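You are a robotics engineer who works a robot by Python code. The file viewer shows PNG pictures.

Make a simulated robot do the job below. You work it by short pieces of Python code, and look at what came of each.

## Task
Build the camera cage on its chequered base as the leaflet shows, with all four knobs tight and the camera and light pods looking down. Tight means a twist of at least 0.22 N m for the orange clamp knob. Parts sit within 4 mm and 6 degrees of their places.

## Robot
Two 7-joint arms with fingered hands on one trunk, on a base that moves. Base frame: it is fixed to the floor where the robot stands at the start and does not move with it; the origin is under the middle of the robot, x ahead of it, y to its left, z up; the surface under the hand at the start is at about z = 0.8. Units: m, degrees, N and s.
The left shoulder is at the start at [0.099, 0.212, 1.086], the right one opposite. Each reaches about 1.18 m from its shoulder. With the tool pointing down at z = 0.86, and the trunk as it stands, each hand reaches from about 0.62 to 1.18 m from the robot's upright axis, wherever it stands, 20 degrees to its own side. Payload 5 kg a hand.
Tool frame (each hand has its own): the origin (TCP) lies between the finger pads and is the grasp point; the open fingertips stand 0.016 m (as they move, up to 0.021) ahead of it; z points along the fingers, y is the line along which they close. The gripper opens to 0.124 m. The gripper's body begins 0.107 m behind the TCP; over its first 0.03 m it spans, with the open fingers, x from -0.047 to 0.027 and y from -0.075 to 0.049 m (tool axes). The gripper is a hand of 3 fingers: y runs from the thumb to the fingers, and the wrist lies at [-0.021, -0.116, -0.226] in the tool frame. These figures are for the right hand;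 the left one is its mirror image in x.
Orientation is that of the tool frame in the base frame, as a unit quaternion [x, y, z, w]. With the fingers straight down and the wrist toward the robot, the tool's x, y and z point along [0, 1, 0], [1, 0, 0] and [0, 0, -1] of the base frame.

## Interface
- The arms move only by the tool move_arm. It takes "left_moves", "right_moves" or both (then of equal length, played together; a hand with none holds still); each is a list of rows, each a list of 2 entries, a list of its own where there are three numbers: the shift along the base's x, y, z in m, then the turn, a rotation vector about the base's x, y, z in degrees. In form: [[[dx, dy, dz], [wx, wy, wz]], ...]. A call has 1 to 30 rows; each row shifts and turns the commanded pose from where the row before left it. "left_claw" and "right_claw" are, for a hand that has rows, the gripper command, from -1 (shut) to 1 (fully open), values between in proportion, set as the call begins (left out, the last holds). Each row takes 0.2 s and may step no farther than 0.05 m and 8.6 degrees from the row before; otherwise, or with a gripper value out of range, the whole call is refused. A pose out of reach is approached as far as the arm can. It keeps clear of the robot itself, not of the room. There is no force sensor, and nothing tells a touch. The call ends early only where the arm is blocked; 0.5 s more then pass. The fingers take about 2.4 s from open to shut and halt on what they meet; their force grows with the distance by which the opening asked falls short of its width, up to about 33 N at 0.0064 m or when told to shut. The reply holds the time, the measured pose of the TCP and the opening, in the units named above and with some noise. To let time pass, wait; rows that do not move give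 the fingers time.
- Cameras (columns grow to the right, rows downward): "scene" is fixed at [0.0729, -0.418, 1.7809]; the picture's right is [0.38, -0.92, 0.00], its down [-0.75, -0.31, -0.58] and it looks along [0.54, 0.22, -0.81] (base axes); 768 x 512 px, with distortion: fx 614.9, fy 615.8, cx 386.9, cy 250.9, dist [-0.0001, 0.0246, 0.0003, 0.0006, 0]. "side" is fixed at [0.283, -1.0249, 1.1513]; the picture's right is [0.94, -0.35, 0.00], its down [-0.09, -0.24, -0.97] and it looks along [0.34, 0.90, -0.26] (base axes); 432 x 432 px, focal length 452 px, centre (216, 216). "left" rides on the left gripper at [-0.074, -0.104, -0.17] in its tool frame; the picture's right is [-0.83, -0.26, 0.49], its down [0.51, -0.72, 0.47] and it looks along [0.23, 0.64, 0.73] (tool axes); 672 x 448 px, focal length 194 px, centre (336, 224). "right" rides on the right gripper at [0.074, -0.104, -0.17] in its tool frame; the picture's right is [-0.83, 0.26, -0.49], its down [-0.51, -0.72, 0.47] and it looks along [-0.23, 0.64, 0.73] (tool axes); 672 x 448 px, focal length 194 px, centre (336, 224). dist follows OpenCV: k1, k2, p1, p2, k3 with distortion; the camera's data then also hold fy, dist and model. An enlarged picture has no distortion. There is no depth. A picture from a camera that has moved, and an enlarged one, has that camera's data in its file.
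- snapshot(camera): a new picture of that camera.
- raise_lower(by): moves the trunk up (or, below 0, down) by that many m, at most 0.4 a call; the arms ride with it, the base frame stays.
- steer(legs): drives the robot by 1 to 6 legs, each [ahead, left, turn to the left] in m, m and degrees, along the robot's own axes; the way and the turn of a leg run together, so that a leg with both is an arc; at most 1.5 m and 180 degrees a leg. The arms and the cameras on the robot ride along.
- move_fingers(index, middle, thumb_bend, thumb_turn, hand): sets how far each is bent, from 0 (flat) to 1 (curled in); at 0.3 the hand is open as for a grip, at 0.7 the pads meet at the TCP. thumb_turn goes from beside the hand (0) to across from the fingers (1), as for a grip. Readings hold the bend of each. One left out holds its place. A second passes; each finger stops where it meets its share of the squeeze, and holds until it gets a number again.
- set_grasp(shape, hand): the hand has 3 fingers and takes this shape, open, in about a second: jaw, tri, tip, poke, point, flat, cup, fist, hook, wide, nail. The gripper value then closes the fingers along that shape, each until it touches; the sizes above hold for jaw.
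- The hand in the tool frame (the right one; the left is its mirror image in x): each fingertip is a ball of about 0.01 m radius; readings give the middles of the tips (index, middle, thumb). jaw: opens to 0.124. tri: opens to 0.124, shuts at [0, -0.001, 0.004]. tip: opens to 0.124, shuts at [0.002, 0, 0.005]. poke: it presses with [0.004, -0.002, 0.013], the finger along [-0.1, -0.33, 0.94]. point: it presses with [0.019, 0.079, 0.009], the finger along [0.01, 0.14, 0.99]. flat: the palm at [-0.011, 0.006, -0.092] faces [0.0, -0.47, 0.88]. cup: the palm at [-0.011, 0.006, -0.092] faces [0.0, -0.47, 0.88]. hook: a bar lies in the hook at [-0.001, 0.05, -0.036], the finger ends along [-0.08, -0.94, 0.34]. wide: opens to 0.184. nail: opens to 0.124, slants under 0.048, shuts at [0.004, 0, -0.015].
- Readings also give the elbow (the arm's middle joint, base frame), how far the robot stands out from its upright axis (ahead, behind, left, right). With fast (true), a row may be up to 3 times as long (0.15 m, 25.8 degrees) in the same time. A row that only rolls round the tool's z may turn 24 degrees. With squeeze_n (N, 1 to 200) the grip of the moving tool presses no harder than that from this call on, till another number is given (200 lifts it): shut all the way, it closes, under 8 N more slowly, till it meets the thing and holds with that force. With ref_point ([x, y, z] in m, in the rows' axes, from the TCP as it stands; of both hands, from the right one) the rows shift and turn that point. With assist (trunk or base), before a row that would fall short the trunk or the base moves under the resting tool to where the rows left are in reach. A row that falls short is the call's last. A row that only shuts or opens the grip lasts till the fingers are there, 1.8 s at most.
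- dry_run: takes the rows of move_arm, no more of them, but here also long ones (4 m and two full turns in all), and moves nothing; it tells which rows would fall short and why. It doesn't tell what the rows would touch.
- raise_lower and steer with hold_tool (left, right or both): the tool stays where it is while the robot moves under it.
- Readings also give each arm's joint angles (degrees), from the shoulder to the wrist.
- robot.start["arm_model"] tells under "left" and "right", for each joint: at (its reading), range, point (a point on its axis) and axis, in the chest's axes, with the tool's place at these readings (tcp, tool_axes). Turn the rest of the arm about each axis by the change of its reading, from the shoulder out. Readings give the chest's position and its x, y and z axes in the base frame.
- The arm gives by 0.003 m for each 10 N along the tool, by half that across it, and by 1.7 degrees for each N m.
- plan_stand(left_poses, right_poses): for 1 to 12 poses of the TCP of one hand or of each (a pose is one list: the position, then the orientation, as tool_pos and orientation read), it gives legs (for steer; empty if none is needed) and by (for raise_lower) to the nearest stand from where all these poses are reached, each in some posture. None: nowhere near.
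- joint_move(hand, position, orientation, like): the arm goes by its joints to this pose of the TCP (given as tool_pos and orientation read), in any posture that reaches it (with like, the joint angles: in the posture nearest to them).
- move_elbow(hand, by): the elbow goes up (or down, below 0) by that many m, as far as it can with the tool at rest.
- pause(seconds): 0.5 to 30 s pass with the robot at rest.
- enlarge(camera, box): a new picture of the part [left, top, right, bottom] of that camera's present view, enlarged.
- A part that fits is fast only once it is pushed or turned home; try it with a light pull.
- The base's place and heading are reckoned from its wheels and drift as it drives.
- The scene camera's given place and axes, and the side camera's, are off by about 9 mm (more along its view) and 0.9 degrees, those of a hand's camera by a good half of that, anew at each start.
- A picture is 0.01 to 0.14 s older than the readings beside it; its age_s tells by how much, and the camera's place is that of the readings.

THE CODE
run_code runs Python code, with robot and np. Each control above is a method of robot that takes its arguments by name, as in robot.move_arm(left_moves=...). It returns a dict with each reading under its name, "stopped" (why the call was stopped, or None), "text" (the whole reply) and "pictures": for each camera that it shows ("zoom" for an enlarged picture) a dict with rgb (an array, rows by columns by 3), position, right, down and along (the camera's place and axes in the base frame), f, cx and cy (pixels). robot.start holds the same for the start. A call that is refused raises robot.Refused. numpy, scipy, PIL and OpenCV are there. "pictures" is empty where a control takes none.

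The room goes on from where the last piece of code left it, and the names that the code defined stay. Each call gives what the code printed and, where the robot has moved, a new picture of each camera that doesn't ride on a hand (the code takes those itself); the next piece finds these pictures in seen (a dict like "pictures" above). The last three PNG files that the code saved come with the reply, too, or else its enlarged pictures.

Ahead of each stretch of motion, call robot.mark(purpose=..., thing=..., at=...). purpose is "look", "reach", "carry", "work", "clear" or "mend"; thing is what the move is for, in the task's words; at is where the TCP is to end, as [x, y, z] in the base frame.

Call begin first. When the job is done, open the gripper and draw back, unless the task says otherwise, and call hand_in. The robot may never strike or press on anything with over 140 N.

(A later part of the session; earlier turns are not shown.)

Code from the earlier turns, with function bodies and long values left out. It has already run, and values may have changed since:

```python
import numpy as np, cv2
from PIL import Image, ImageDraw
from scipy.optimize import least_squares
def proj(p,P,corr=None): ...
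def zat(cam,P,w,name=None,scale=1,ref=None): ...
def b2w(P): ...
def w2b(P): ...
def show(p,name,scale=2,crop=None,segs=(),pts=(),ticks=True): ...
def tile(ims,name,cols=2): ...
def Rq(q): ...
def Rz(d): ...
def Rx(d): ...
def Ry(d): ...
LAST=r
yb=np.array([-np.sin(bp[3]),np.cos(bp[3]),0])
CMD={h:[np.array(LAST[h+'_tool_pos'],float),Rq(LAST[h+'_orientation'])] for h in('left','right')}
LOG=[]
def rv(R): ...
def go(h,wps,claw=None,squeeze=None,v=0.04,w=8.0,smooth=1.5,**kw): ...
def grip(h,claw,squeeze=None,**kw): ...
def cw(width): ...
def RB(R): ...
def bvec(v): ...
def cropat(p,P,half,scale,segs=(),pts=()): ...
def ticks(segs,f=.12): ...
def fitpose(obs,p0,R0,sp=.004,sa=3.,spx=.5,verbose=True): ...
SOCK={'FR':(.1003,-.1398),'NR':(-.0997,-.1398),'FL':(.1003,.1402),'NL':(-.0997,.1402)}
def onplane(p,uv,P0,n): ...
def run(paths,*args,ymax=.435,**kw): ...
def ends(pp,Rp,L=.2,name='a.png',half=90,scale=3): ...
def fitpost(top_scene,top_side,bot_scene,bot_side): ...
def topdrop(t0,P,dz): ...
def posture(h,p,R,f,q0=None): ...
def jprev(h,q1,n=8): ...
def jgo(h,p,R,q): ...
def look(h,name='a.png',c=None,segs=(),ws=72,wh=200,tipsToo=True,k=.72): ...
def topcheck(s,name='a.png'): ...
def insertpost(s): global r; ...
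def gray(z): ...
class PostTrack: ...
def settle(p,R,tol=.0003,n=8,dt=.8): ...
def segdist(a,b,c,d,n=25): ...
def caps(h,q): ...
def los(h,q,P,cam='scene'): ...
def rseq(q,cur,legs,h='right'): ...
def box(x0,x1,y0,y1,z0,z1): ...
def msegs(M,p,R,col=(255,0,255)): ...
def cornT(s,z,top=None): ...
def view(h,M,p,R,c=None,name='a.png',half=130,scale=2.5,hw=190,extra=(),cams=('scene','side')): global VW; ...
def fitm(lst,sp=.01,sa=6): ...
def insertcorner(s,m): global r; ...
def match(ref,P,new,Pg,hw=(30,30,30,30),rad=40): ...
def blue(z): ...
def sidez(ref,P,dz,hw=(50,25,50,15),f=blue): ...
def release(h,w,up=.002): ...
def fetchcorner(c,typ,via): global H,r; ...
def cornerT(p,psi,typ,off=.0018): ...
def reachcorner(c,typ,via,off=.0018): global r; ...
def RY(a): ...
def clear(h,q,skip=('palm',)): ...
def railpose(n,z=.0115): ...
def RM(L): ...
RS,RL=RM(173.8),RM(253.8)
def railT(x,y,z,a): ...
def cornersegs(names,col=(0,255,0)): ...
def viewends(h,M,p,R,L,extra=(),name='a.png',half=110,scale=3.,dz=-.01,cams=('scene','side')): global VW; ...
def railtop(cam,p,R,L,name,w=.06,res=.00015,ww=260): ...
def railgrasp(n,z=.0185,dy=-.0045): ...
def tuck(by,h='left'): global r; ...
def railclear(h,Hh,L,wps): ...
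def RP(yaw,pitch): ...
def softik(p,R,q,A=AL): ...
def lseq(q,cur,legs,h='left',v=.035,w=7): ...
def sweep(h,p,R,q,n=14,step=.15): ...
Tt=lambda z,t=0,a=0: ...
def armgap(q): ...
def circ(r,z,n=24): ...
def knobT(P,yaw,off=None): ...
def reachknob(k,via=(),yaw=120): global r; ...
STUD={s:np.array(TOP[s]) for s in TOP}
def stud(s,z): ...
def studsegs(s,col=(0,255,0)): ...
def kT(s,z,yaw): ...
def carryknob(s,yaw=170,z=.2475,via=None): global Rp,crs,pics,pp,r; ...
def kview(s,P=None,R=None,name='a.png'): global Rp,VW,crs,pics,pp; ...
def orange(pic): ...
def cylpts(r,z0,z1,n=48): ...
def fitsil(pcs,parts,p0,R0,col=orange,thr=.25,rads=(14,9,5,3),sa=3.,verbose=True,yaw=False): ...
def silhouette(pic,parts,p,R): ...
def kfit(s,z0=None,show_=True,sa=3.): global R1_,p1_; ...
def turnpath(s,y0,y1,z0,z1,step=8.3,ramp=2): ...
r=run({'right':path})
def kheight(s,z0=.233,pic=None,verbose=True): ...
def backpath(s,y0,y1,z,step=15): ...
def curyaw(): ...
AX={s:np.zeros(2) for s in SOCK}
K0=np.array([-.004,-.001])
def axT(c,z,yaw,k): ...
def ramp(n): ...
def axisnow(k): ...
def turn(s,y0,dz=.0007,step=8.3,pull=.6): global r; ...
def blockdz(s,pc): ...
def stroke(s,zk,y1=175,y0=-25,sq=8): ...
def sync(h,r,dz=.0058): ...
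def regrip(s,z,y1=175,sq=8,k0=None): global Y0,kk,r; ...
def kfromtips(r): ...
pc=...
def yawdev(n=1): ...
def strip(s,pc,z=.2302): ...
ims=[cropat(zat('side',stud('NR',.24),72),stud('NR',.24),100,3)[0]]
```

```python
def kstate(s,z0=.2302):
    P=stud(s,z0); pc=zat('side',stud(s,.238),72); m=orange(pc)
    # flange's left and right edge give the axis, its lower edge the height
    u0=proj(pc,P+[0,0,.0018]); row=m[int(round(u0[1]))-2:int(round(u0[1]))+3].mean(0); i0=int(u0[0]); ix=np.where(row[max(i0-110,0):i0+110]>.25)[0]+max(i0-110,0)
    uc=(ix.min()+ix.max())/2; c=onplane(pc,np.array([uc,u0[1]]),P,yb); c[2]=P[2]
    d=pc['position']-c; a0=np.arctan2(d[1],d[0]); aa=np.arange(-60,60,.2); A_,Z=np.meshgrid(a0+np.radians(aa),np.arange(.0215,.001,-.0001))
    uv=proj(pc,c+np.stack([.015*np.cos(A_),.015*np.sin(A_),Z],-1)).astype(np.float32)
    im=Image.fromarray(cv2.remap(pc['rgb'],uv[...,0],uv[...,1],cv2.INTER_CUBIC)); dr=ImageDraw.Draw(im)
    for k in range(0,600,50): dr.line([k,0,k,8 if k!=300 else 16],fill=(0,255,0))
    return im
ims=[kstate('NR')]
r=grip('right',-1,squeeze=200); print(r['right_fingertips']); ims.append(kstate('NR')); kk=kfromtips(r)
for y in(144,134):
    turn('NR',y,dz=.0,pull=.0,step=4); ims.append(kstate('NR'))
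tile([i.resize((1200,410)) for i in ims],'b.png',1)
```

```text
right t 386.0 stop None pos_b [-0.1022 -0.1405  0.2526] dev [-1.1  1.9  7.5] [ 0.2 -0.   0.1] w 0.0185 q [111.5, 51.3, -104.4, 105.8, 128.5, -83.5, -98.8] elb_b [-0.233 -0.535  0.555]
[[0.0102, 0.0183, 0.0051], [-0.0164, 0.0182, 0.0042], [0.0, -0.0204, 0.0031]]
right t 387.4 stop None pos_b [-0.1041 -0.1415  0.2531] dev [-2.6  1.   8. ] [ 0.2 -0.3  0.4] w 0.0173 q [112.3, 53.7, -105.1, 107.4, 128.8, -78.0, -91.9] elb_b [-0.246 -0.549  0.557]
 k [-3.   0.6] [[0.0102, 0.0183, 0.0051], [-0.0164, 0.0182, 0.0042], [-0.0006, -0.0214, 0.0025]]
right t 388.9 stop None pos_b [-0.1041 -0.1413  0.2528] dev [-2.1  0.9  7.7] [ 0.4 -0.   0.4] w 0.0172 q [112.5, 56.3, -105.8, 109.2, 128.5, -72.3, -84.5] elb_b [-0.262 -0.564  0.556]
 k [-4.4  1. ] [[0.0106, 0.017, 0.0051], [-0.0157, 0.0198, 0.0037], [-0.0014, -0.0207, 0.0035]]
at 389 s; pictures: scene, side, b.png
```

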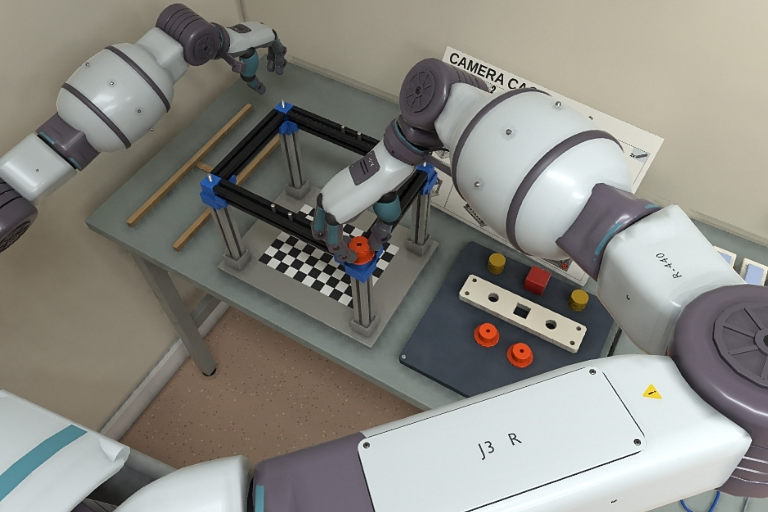

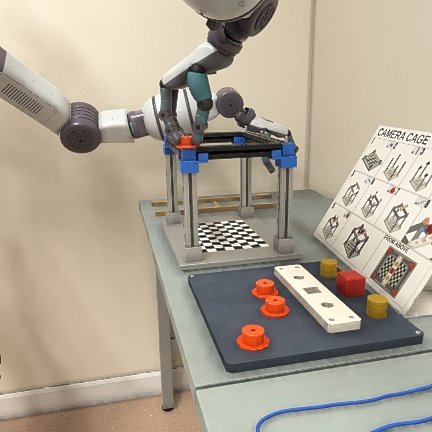

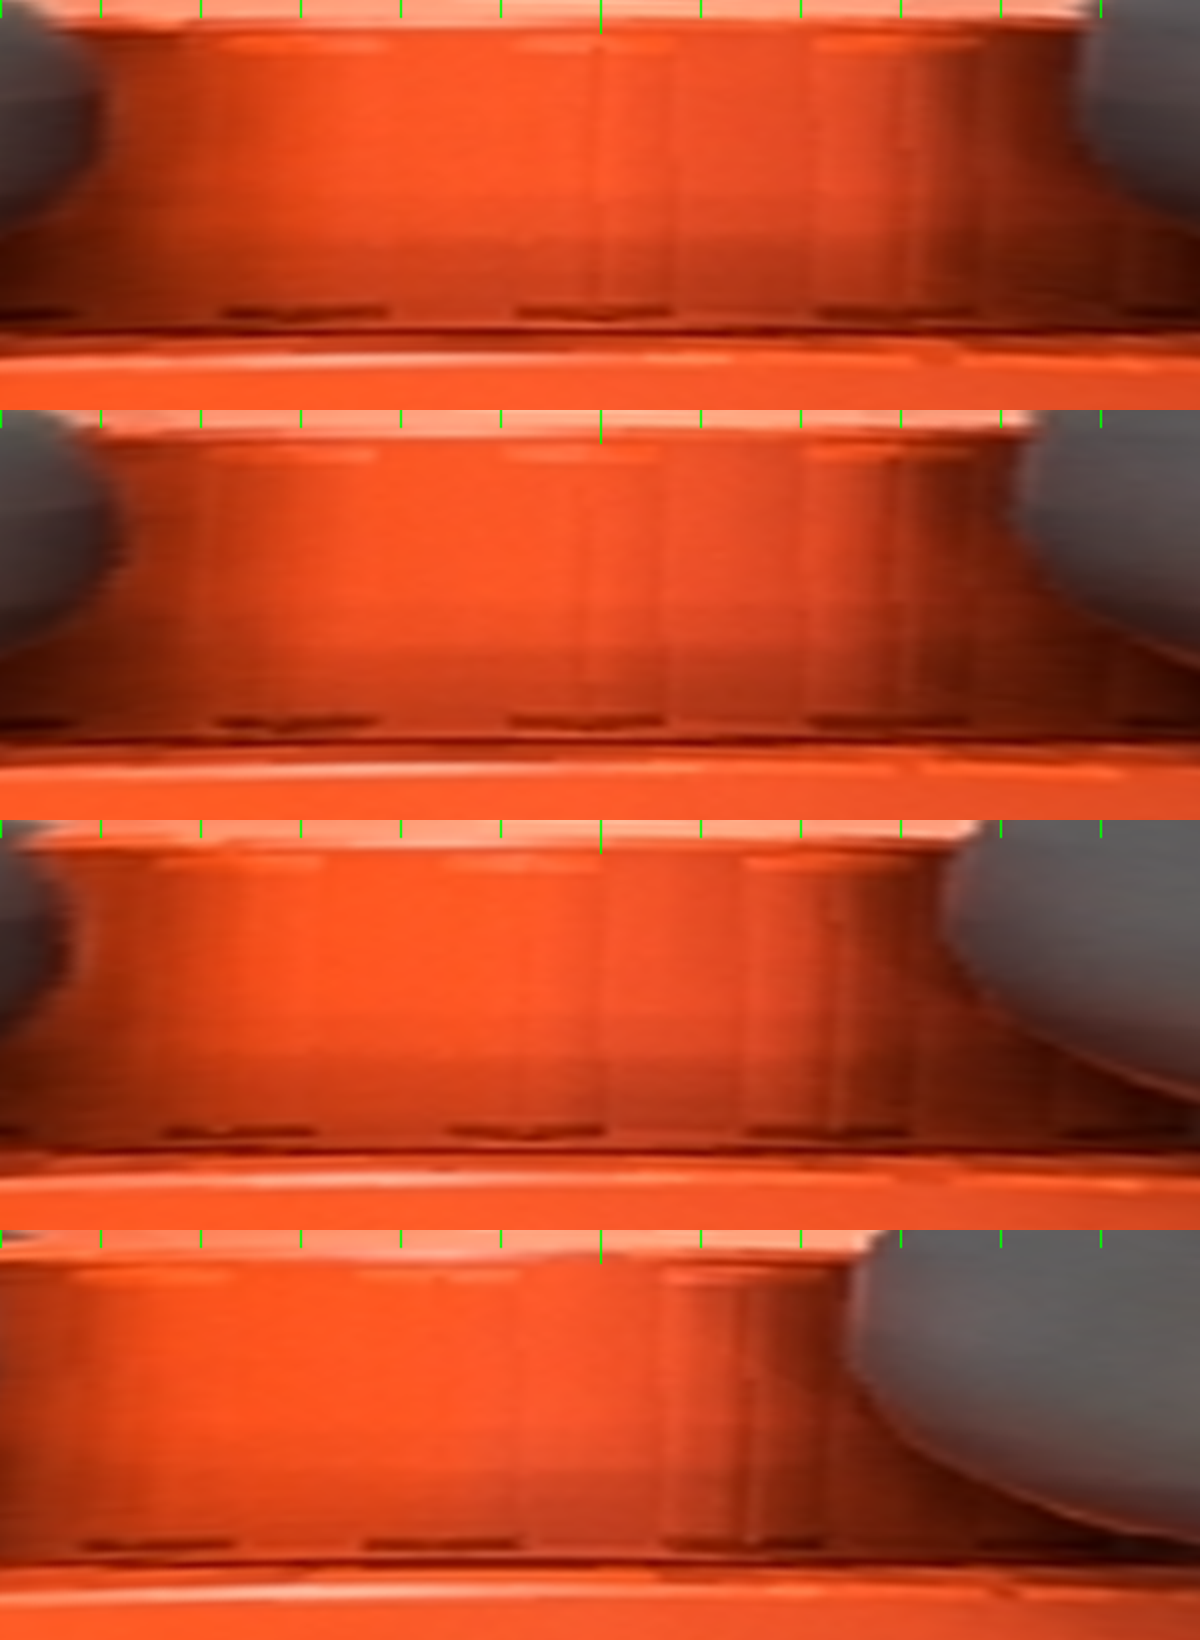

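```python
def kangle(im):
    a=np.asarray(im).astype(float)[...,0]; band=a[145:166]; 
    best=None
    for v in range(band.shape[0]-3):
        row=band[v:v+3].mean(0); row=row/cv2.GaussianBlur(a[125:140].mean(0)[None],(0,0),25)[0]; w=np.hanning(600)[60:-60]*(a[130:140].mean(0)[60:-60]>110); row=row[60:-60]; row=(row-np.average(row,weights=w+1e-9))*w
        c=(row*np.exp(-2j*np.pi*(np.arange(60,540)-300)/150)).sum()
        if best is None or abs(c)>abs(best): best=c
    return (-np.degrees(np.angle(-best))/12)
print([round(kangle(i),1) for i in ims])
ims=[ims[-1]]
for y in(124,114,104):
    turn('NR',y,dz=.0,pull=.0,step=4); ims.append(kstate('NR')); print('knob angle',round(kangle(ims[-1]),1),np.round(yawdev(),2))
tile([i.resize((900,300)) for i in ims],'b.png',2)
```

```text
[np.float64(-1.1), np.float64(-1.4), np.float64(-7.2), np.float64(-15.0)]
right t 390.4 stop None pos_b [-0.1083 -0.1395  0.2539] dev [-5.6  2.9  8.8] [ 0.2 -0.2 -0. ] w 0.0104 q [112.7, 58.8, -105.8, 111.9, 126.4, -66.3, -75.3] elb_b [-0.275 -0.58   0.554]
 k [-5.  -7.6] [[0.0084, 0.0104, 0.0023], [-0.0155, 0.0116, 0.0039], [0.0141, 0.0023, -0.0034]]
knob angle 14.7 [ 0.16 -0.2  -0.01]
right t 391.7 stop None pos_b [-0.1094 -0.138   0.2529] dev [-6.2  4.1  7.8] [-0.1 -0.2  0.1] w 0.0033 q [114.0, 61.1, -107.3, 114.7, 123.8, -60.2, -66.2] elb_b [-0.288 -0.597  0.558]
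 k [ -4.3 -11.2] [[0.003, 0.0104, 0.0034], [-0.015, 0.0076, 0.0026], [0.0108, 0.0038, -0.0022]]
knob angle 14.4 [-0.08 -0.24  0.07]
right t 393.2 stop None pos_b [-0.1065 -0.1374  0.254 ] dev [-2.9  3.9  8.9] [ 0.  -0.5  0. ] w 0.0021 q [114.6, 63.4, -107.9, 117.3, 119.5, -54.6, -55.9] elb_b [-0.305 -0.605  0.559]
 k [-2. -8.] [[0.0088, 0.0113, 0.0055], [-0.016, 0.0062, 0.0028], [0.0132, 0.0037, -0.0018]]
knob angle -14.5 [ 0.03 -0.46  0.05]
at 394 s; pictures: scene, side, b.png
```

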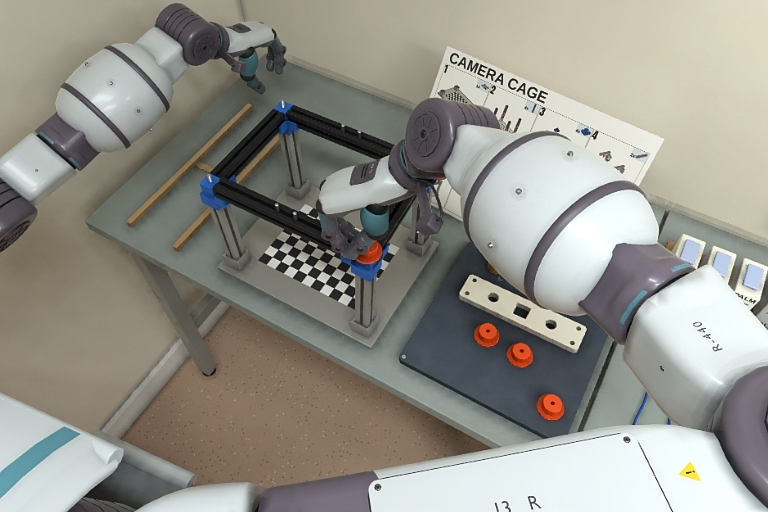

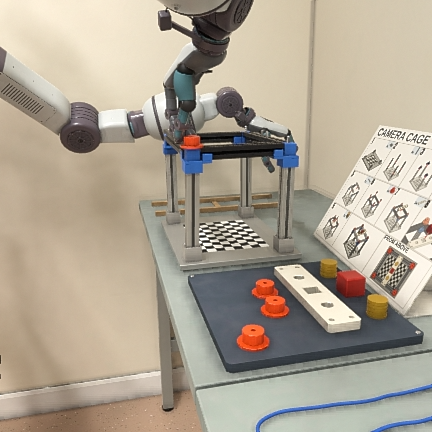

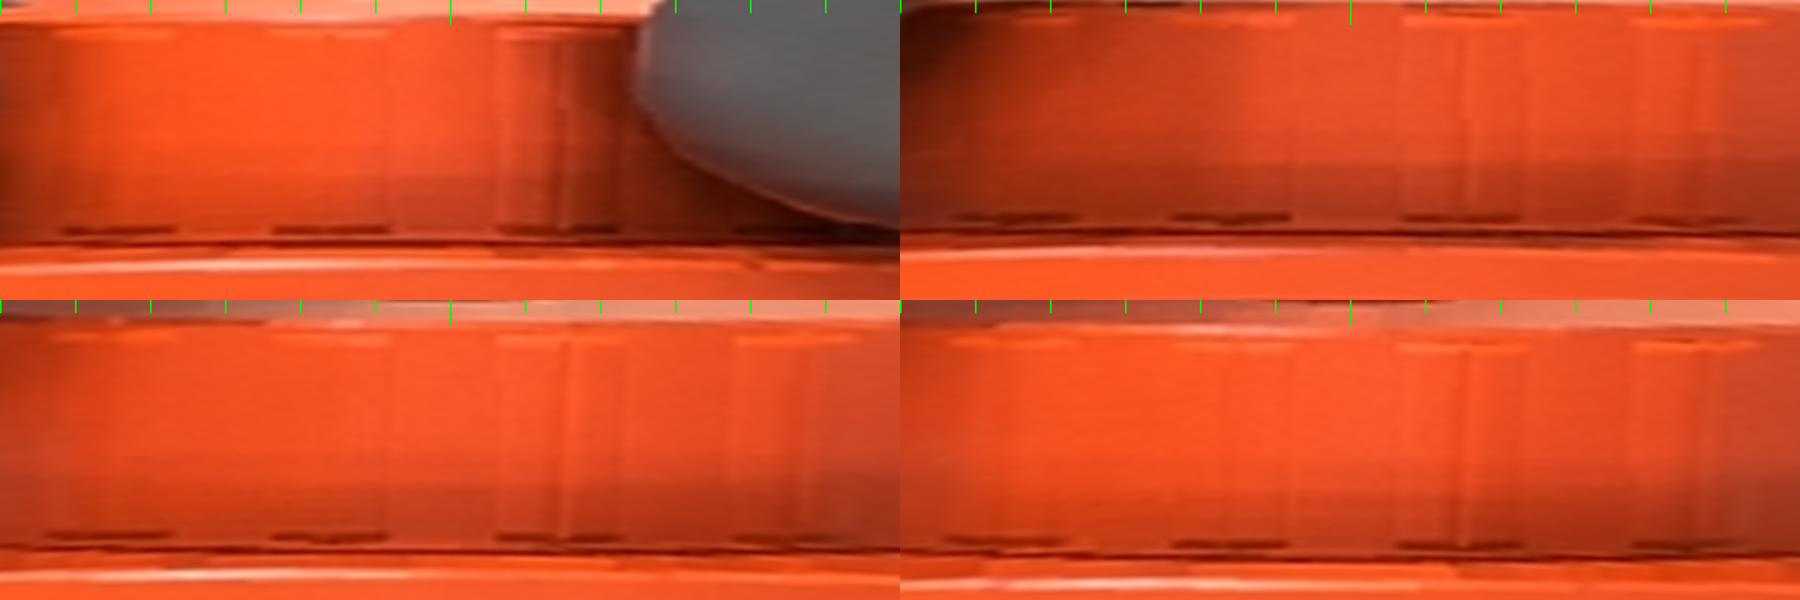

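```python
before=zat('side',stud('NR',.22),140)
robot.mark(purpose='mend',thing='let go of the knob after the thumb slipped',at=(CMD['right'][0]+[0,0,.004]).tolist())
r=run({'right':[tuple(CMD['right']),(CMD['right'][0]+[0,0,.002],CMD['right'][1]),(CMD['right'][0]+[0,0,.004],CMD['right'][1])]},{'right':cw(.05)},squeeze=8); print(r['right_fingertips'])
after=zat('side',stud('NR',.22),140)
sg=cornersegs(list(SOCK))
tile([show(before,None,2,segs=sg),show(after,None,2,segs=sg)],'a.png',2)
z=zat('scene',b2w([0,0,.11]),330)
bs=[s_ for s in SOCK for s_ in ticks(msegs(box(-17,17,-17,17,0,30),b2w([*SOCK[s],0]),RB(np.eye(3)),(255,0,255)))]
show(z,'b.png',2,segs=sg+bs)
```

```text
right t 395.5 stop None pos_b [-0.1063 -0.1409  0.2553] dev [-3.1  0.4  6.2] [ 0.  -0.5 -0.1] w 0.0502 q [116.4, 63.5, -109.2, 117.3, 120.4, -54.7, -56.2] elb_b [-0.305 -0.608  0.566]
[[0.0093, 0.0336, 0.0049], [-0.0161, 0.0347, 0.0045], [0.0001, -0.0361, 0.0038]]
at 396 s; pictures: scene, side, a.png, b.png
```

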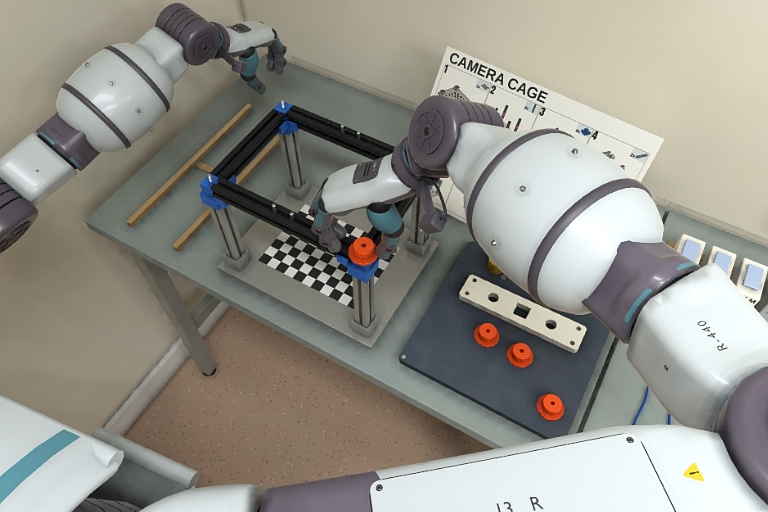

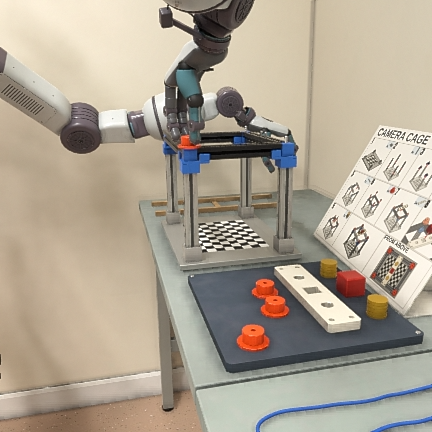

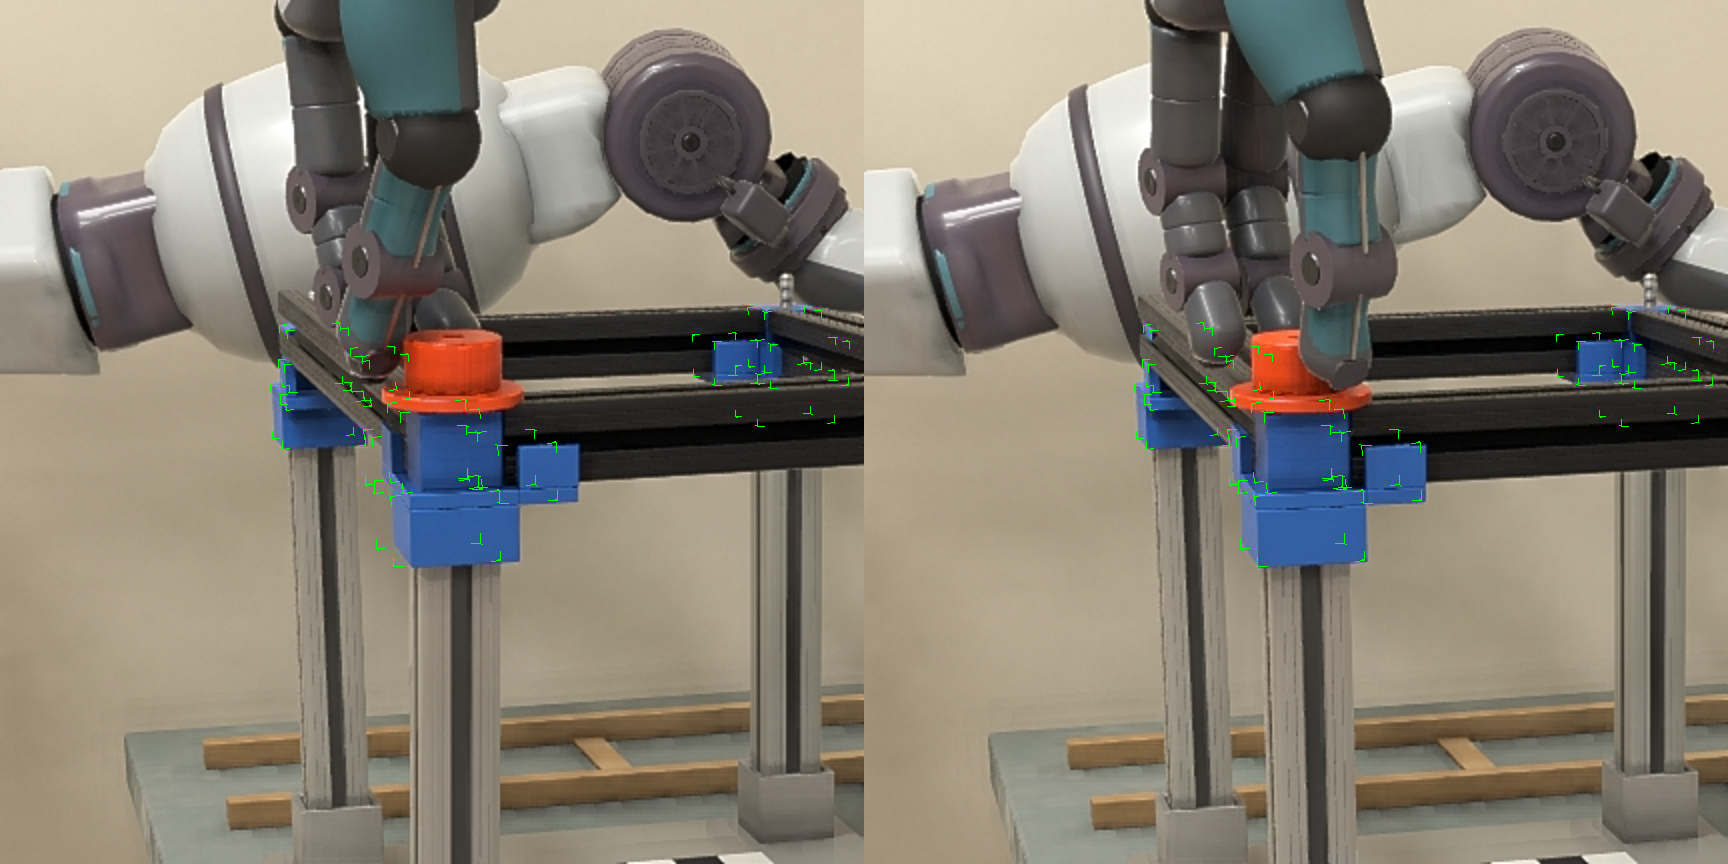

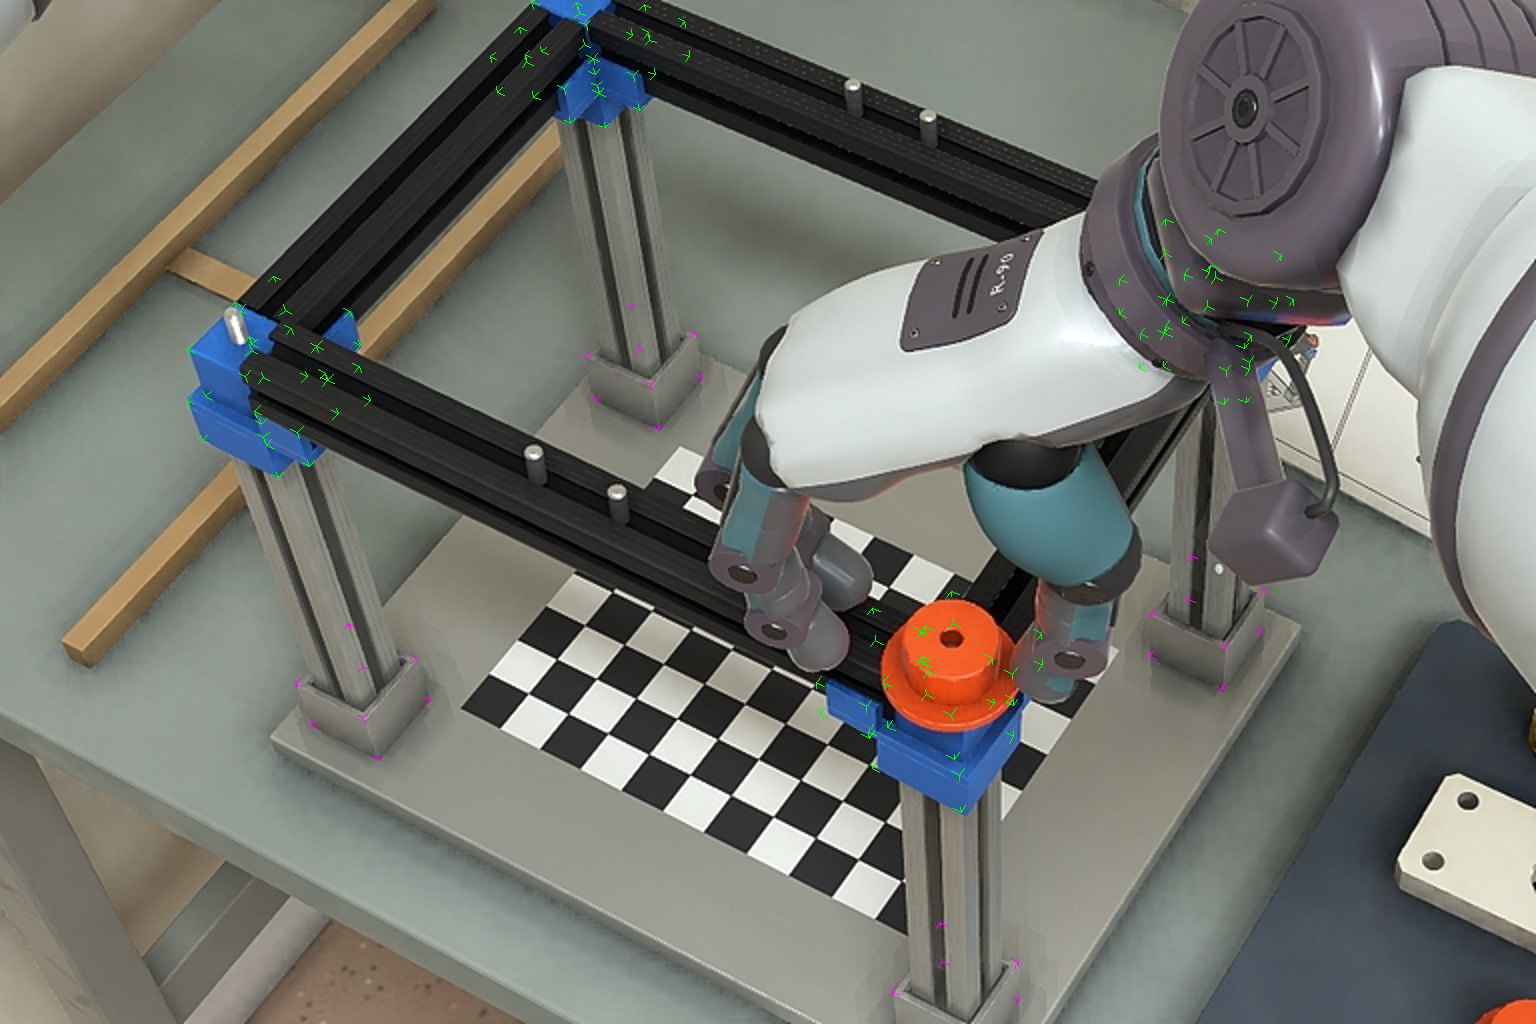

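```python
def corners4(name='a.png',cams=('scene','side'),half=130,scale=1.8,z=.222):
    ims=[]
    RR=[(RL,b2w([x,0,.2174]),RB(np.eye(3))) for x in(-.1,.1)]+[(RS,b2w([0,y,.2174]),RB(Rz(90))) for y in(-.14,.14)]
    sg=[s_ for M,p,R in RR for s_ in ticks(msegs(M,p,R))]
    for cam in cams:
        for s in('NL','NR','FL','FR'):
            c=stud(s,z); pc=zat(cam,c,128 if cam=='scene' else 72); ims.append(cropat(pc,c,half,scale,segs=sg+cornersegs([s]))[0])
    tile(ims,name,4)
corners4()
e=zat('right',b2w([-.1,0.05,.22]),300); show(e,'b.png',2)
```

```text
at 396 s; pictures: a.png, b.png
```

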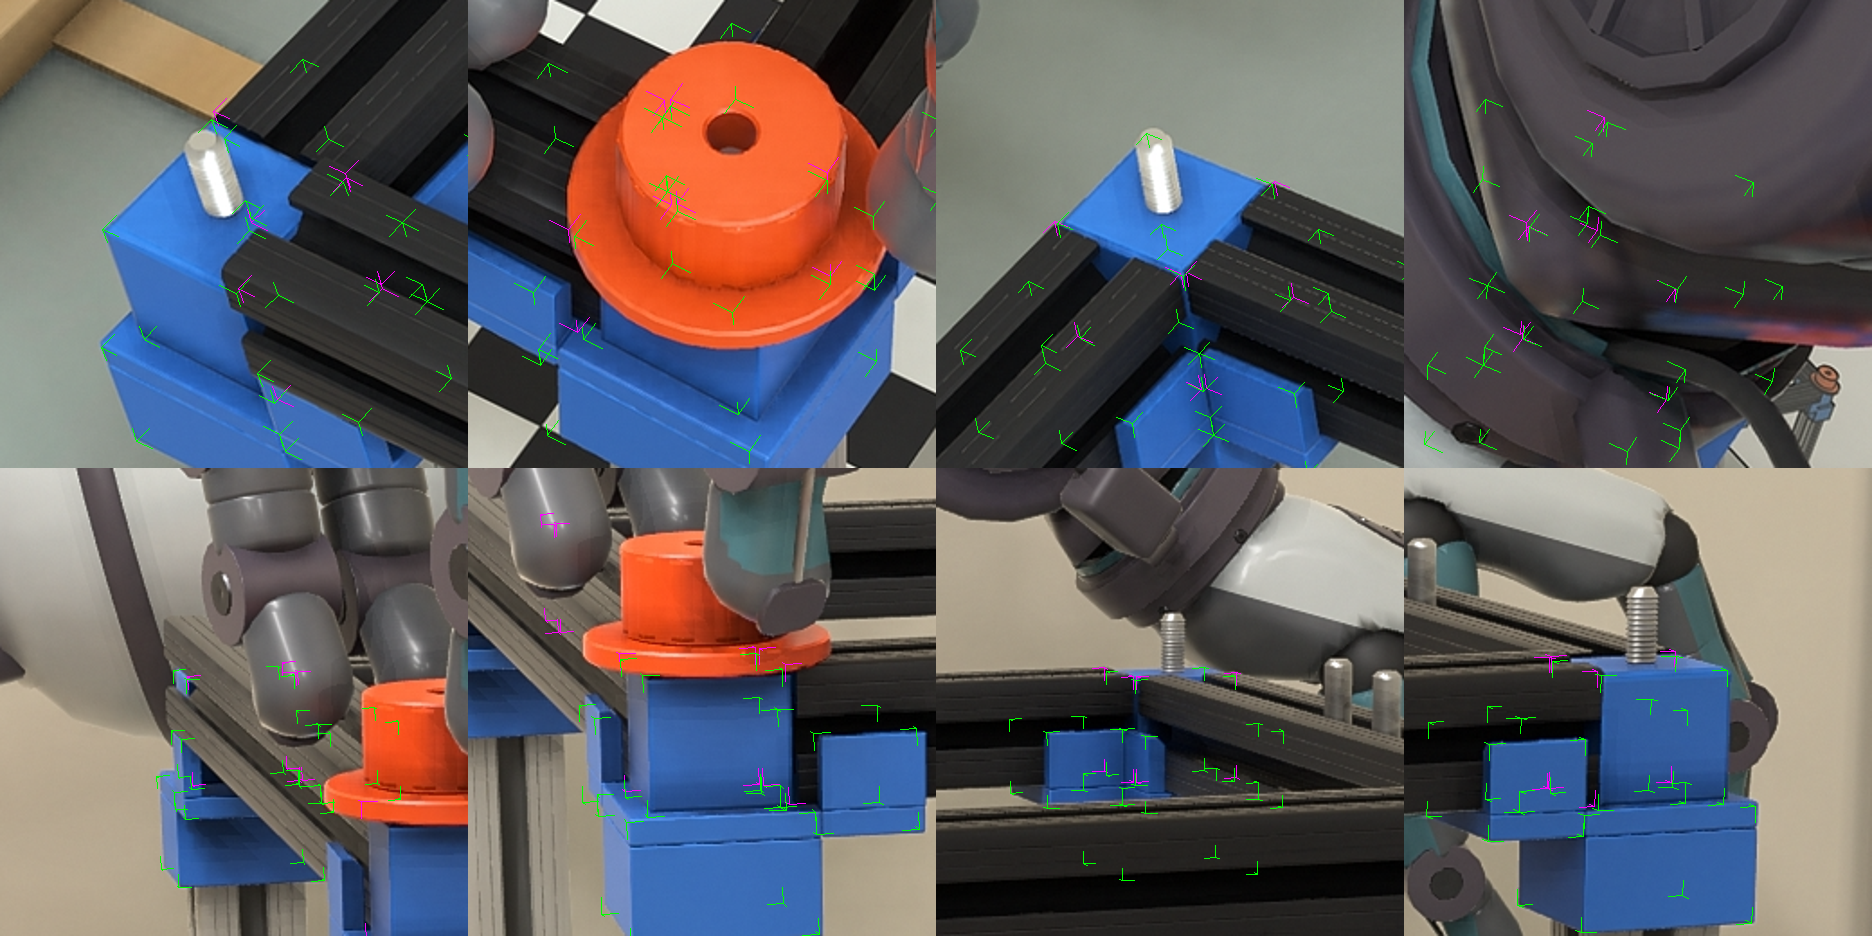

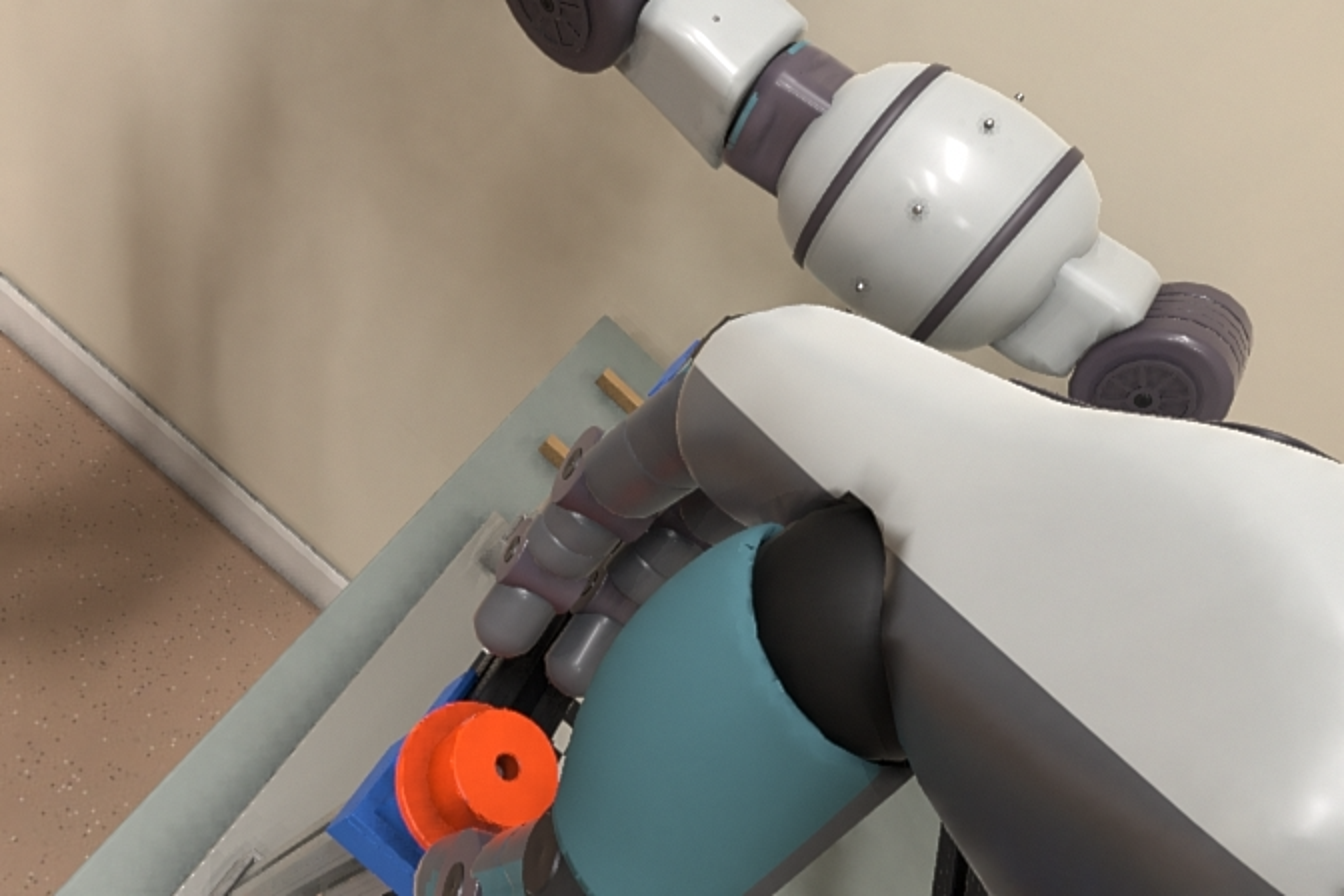

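```python
c=stud('NL',.222); A_=zat('scene',c,128); B_=zat('side',c,72)
def tp(pc,u,v,k,half=130,scale=1.8):
    u0=proj(pc,c); return np.array([int(u0[0]-half)+(u-468*(k%4)+.5)/scale-.5,int(u0[1]-half)+(v-468*(k//4)+.5)/scale-.5])
obs=[(A_,np.array([-.0125,.1269,.0125]),tp(A_,221,272,0)),(A_,np.array([.0125,.1269,.0125]),tp(A_,323,154,0)),(A_,np.array([-.0125,.1269,-.0125]),tp(A_,257,372,0)),(B_,np.array([-.0125,.1269,.0125]),tp(B_,163,620,4))]
p1_,R1_=fitpose(obs,b2w([-.1,0,.2235]),RB(Rx(2.8)),sp=.002,sa=2)
print('left end',w2b(p1_+R1_@[0,.1269,-.0125]),'grip place',w2b(p1_+R1_@[0,.075,0]),'right end',w2b(p1_+R1_@[0,-.1269,-.0125]))
```

```text
shift_b mm [-0.4  -3.93 -0.82] rot_b [ 1.18 -3.14  2.14] res px [0.2 1.9 0.5 1.2]
left end [-0.1049  0.1235  0.2189] grip place [-0.1034  0.0708  0.2278] right end [-0.0946 -0.1295  0.2016]
at 396 s; pictures: 991_zoom.png, 992_zoom.png
```

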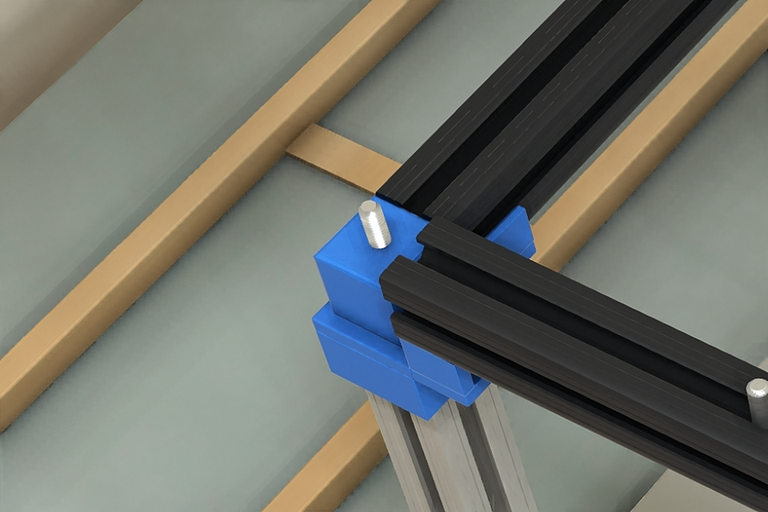

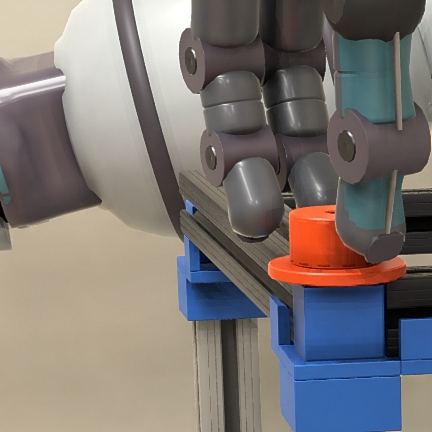

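```python
p0,R0=CMD['right']; g=b2w([-.1035,.066,.2335]); Rg=RY(180)
robot.mark(purpose='mend',thing='near long rail lifted out of its left cradle',at=g.tolist())
wps=[(p0+[0,0,.035],R0,.02),(g+bvec([0,-.03,.05]),RY(172)),(g+[0,0,.03],Rg,.025),(g,Rg,.012)]
rseq(np.radians(LAST['right_joint angles']),CMD['right'],[('rail',wps)])
r=go('right',wps,claw=cw(.04),squeeze=10); sync('right',r)
r=grip('right',-1,squeeze=10); print(r['right_fingertips'])
r=go('right',[(CMD['right'][0]+bvec([.0042,.0005,.0003]),None,.002),(CMD['right'][0]+bvec([.0042,.0005,-.003]),None,.002)],smooth=1); print(r['right_fingertips'])
corners4()
```

```text
rail marg 24 err 0.000 [ 108   23 -102   92  128  -89 -108] elb [ 0.49 -0.37  1.36] los upper 0.039 | palm 0.098
right t 399.1 stop None pos_b [-0.105   0.0668  0.2398] dev [-1.4  1.   6.3] [ 0.3  0.1 -0.1] w 0.0413 q [108.2, 23.2, -101.7, 92.6, 128.3, -89.4, -107.6] elb_b [-0.13  -0.328  0.548]
right t 400.7 stop None pos_b [-0.1057  0.0657  0.24  ] dev [-2.2  0.   6. ] [ 0.3  0.1 -0. ] w 0.0244 q [108.1, 23.3, -101.7, 92.7, 128.3, -89.3, -107.6] elb_b [-0.129 -0.326  0.546]
[[0.0087, 0.0201, 0.0041], [-0.0157, 0.0206, 0.0042], [0.0004, -0.0207, 0.003]]
right t 402.3 stop None pos_b [-0.102   0.068   0.2364] dev [-2.5  1.8  5.4] [ 0.3  0.1 -0. ] w 0.0241 q [107.7, 23.0, -101.6, 91.9, 128.0, -89.6, -108.0] elb_b [-0.127 -0.325  0.542]
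[[0.0087, 0.0201, 0.0041], [-0.0162, 0.0209, 0.0053], [0.0013, -0.0214, 0.0027]]
at 402 s; pictures: scene, side, a.png
```

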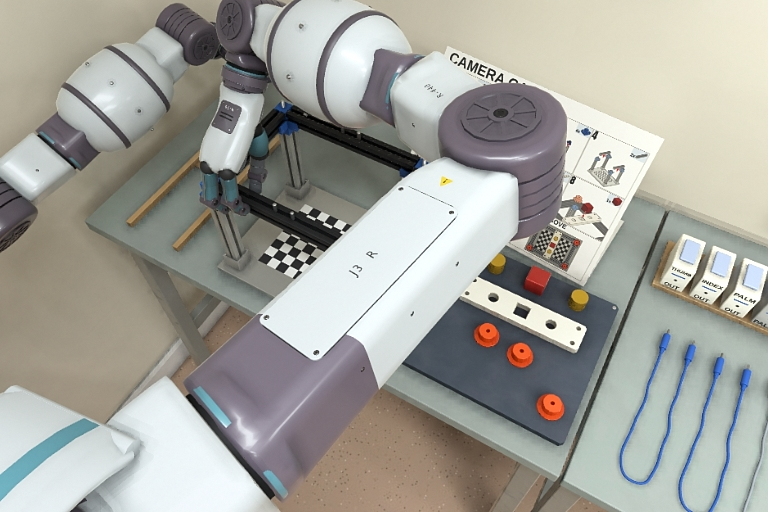

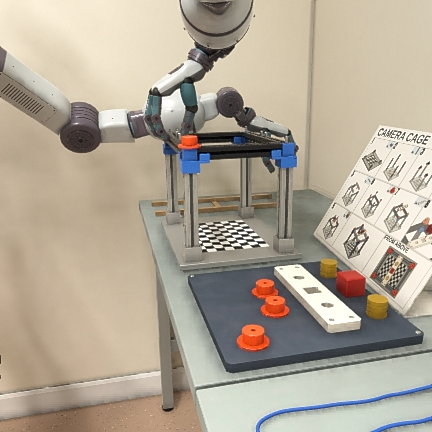

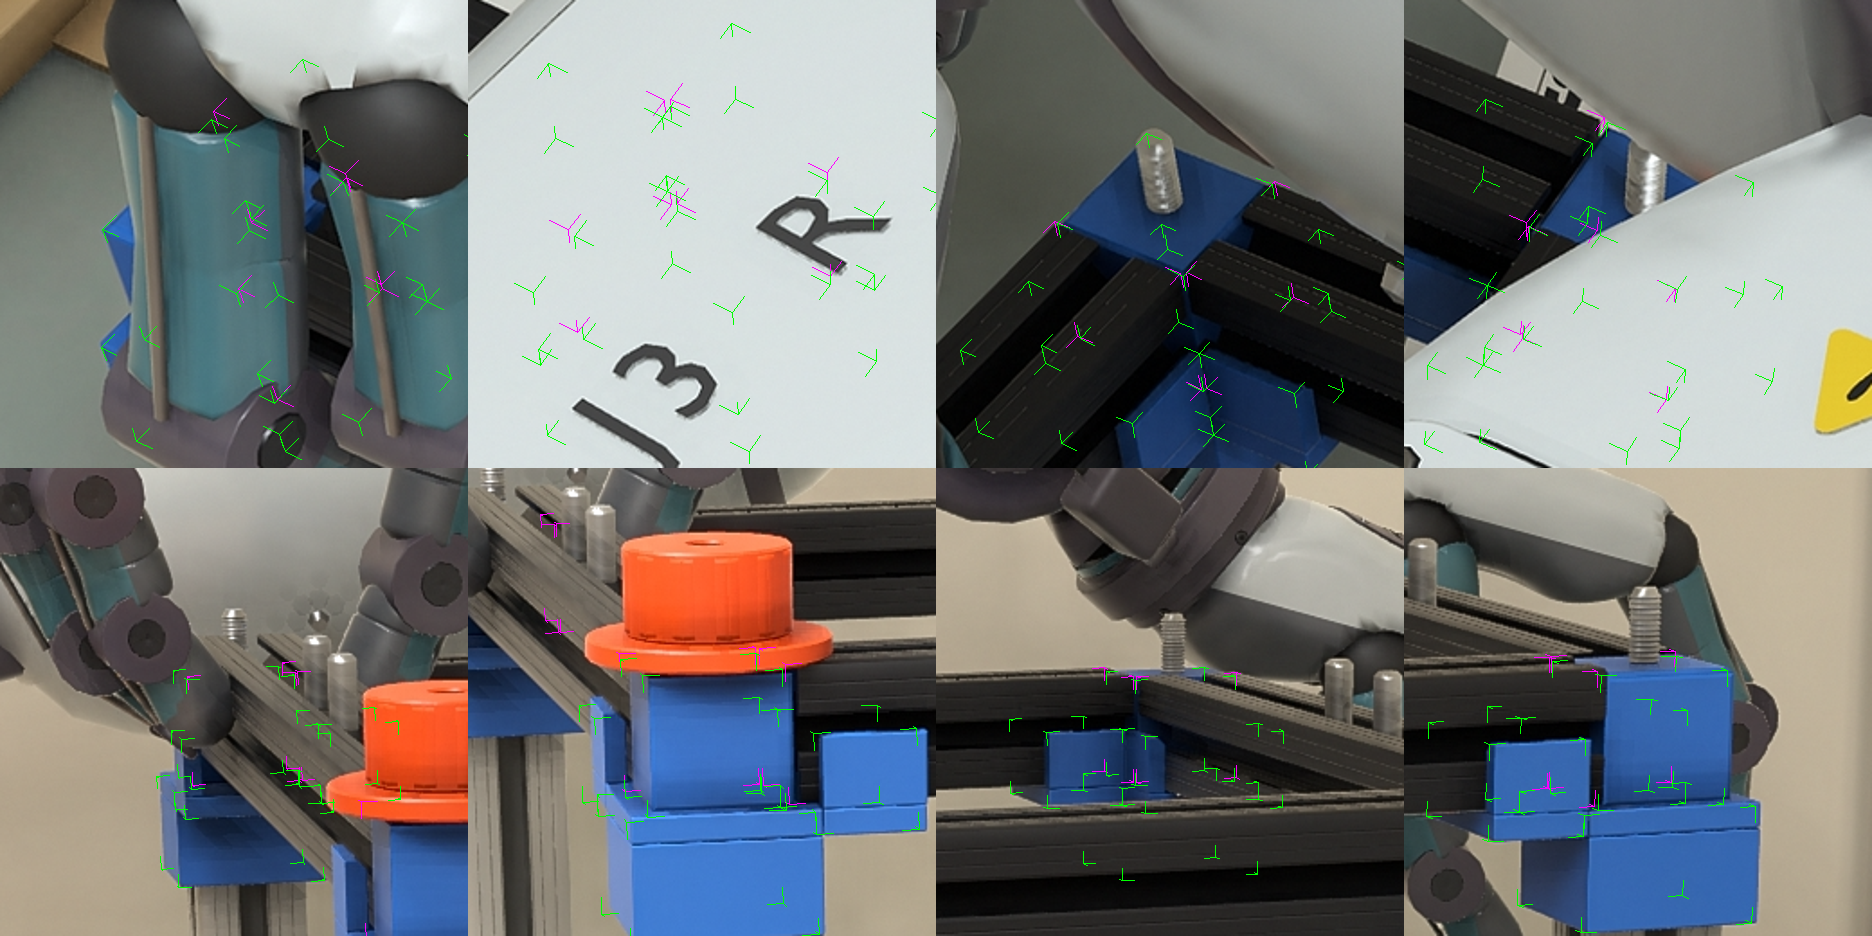

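```python
r=go('right',[(CMD['right'][0]+bvec([0,0,-.0095]),None,.002)],smooth=1); print(r['right_fingertips'])
corners4(cams=('side',),scale=1.8)
z=zat('right',b2w([-.1,.12,.22]),130); show(z,'b.png',1.5)
```

```text
right t 403.7 stop None pos_b [-0.102  0.068  0.23 ] dev [-2.5  1.8  8.5] [ 0.3  0.1 -0. ] w 0.0244 q [107.1, 22.9, -101.7, 91.6, 127.4, -89.3, -108.2] elb_b [-0.124 -0.321  0.537]
[[0.0087, 0.0201, 0.0041], [-0.0162, 0.0209, 0.0053], [0.0001, -0.021, 0.0032]]
at 404 s; pictures: scene, side, a.png, b.png
```

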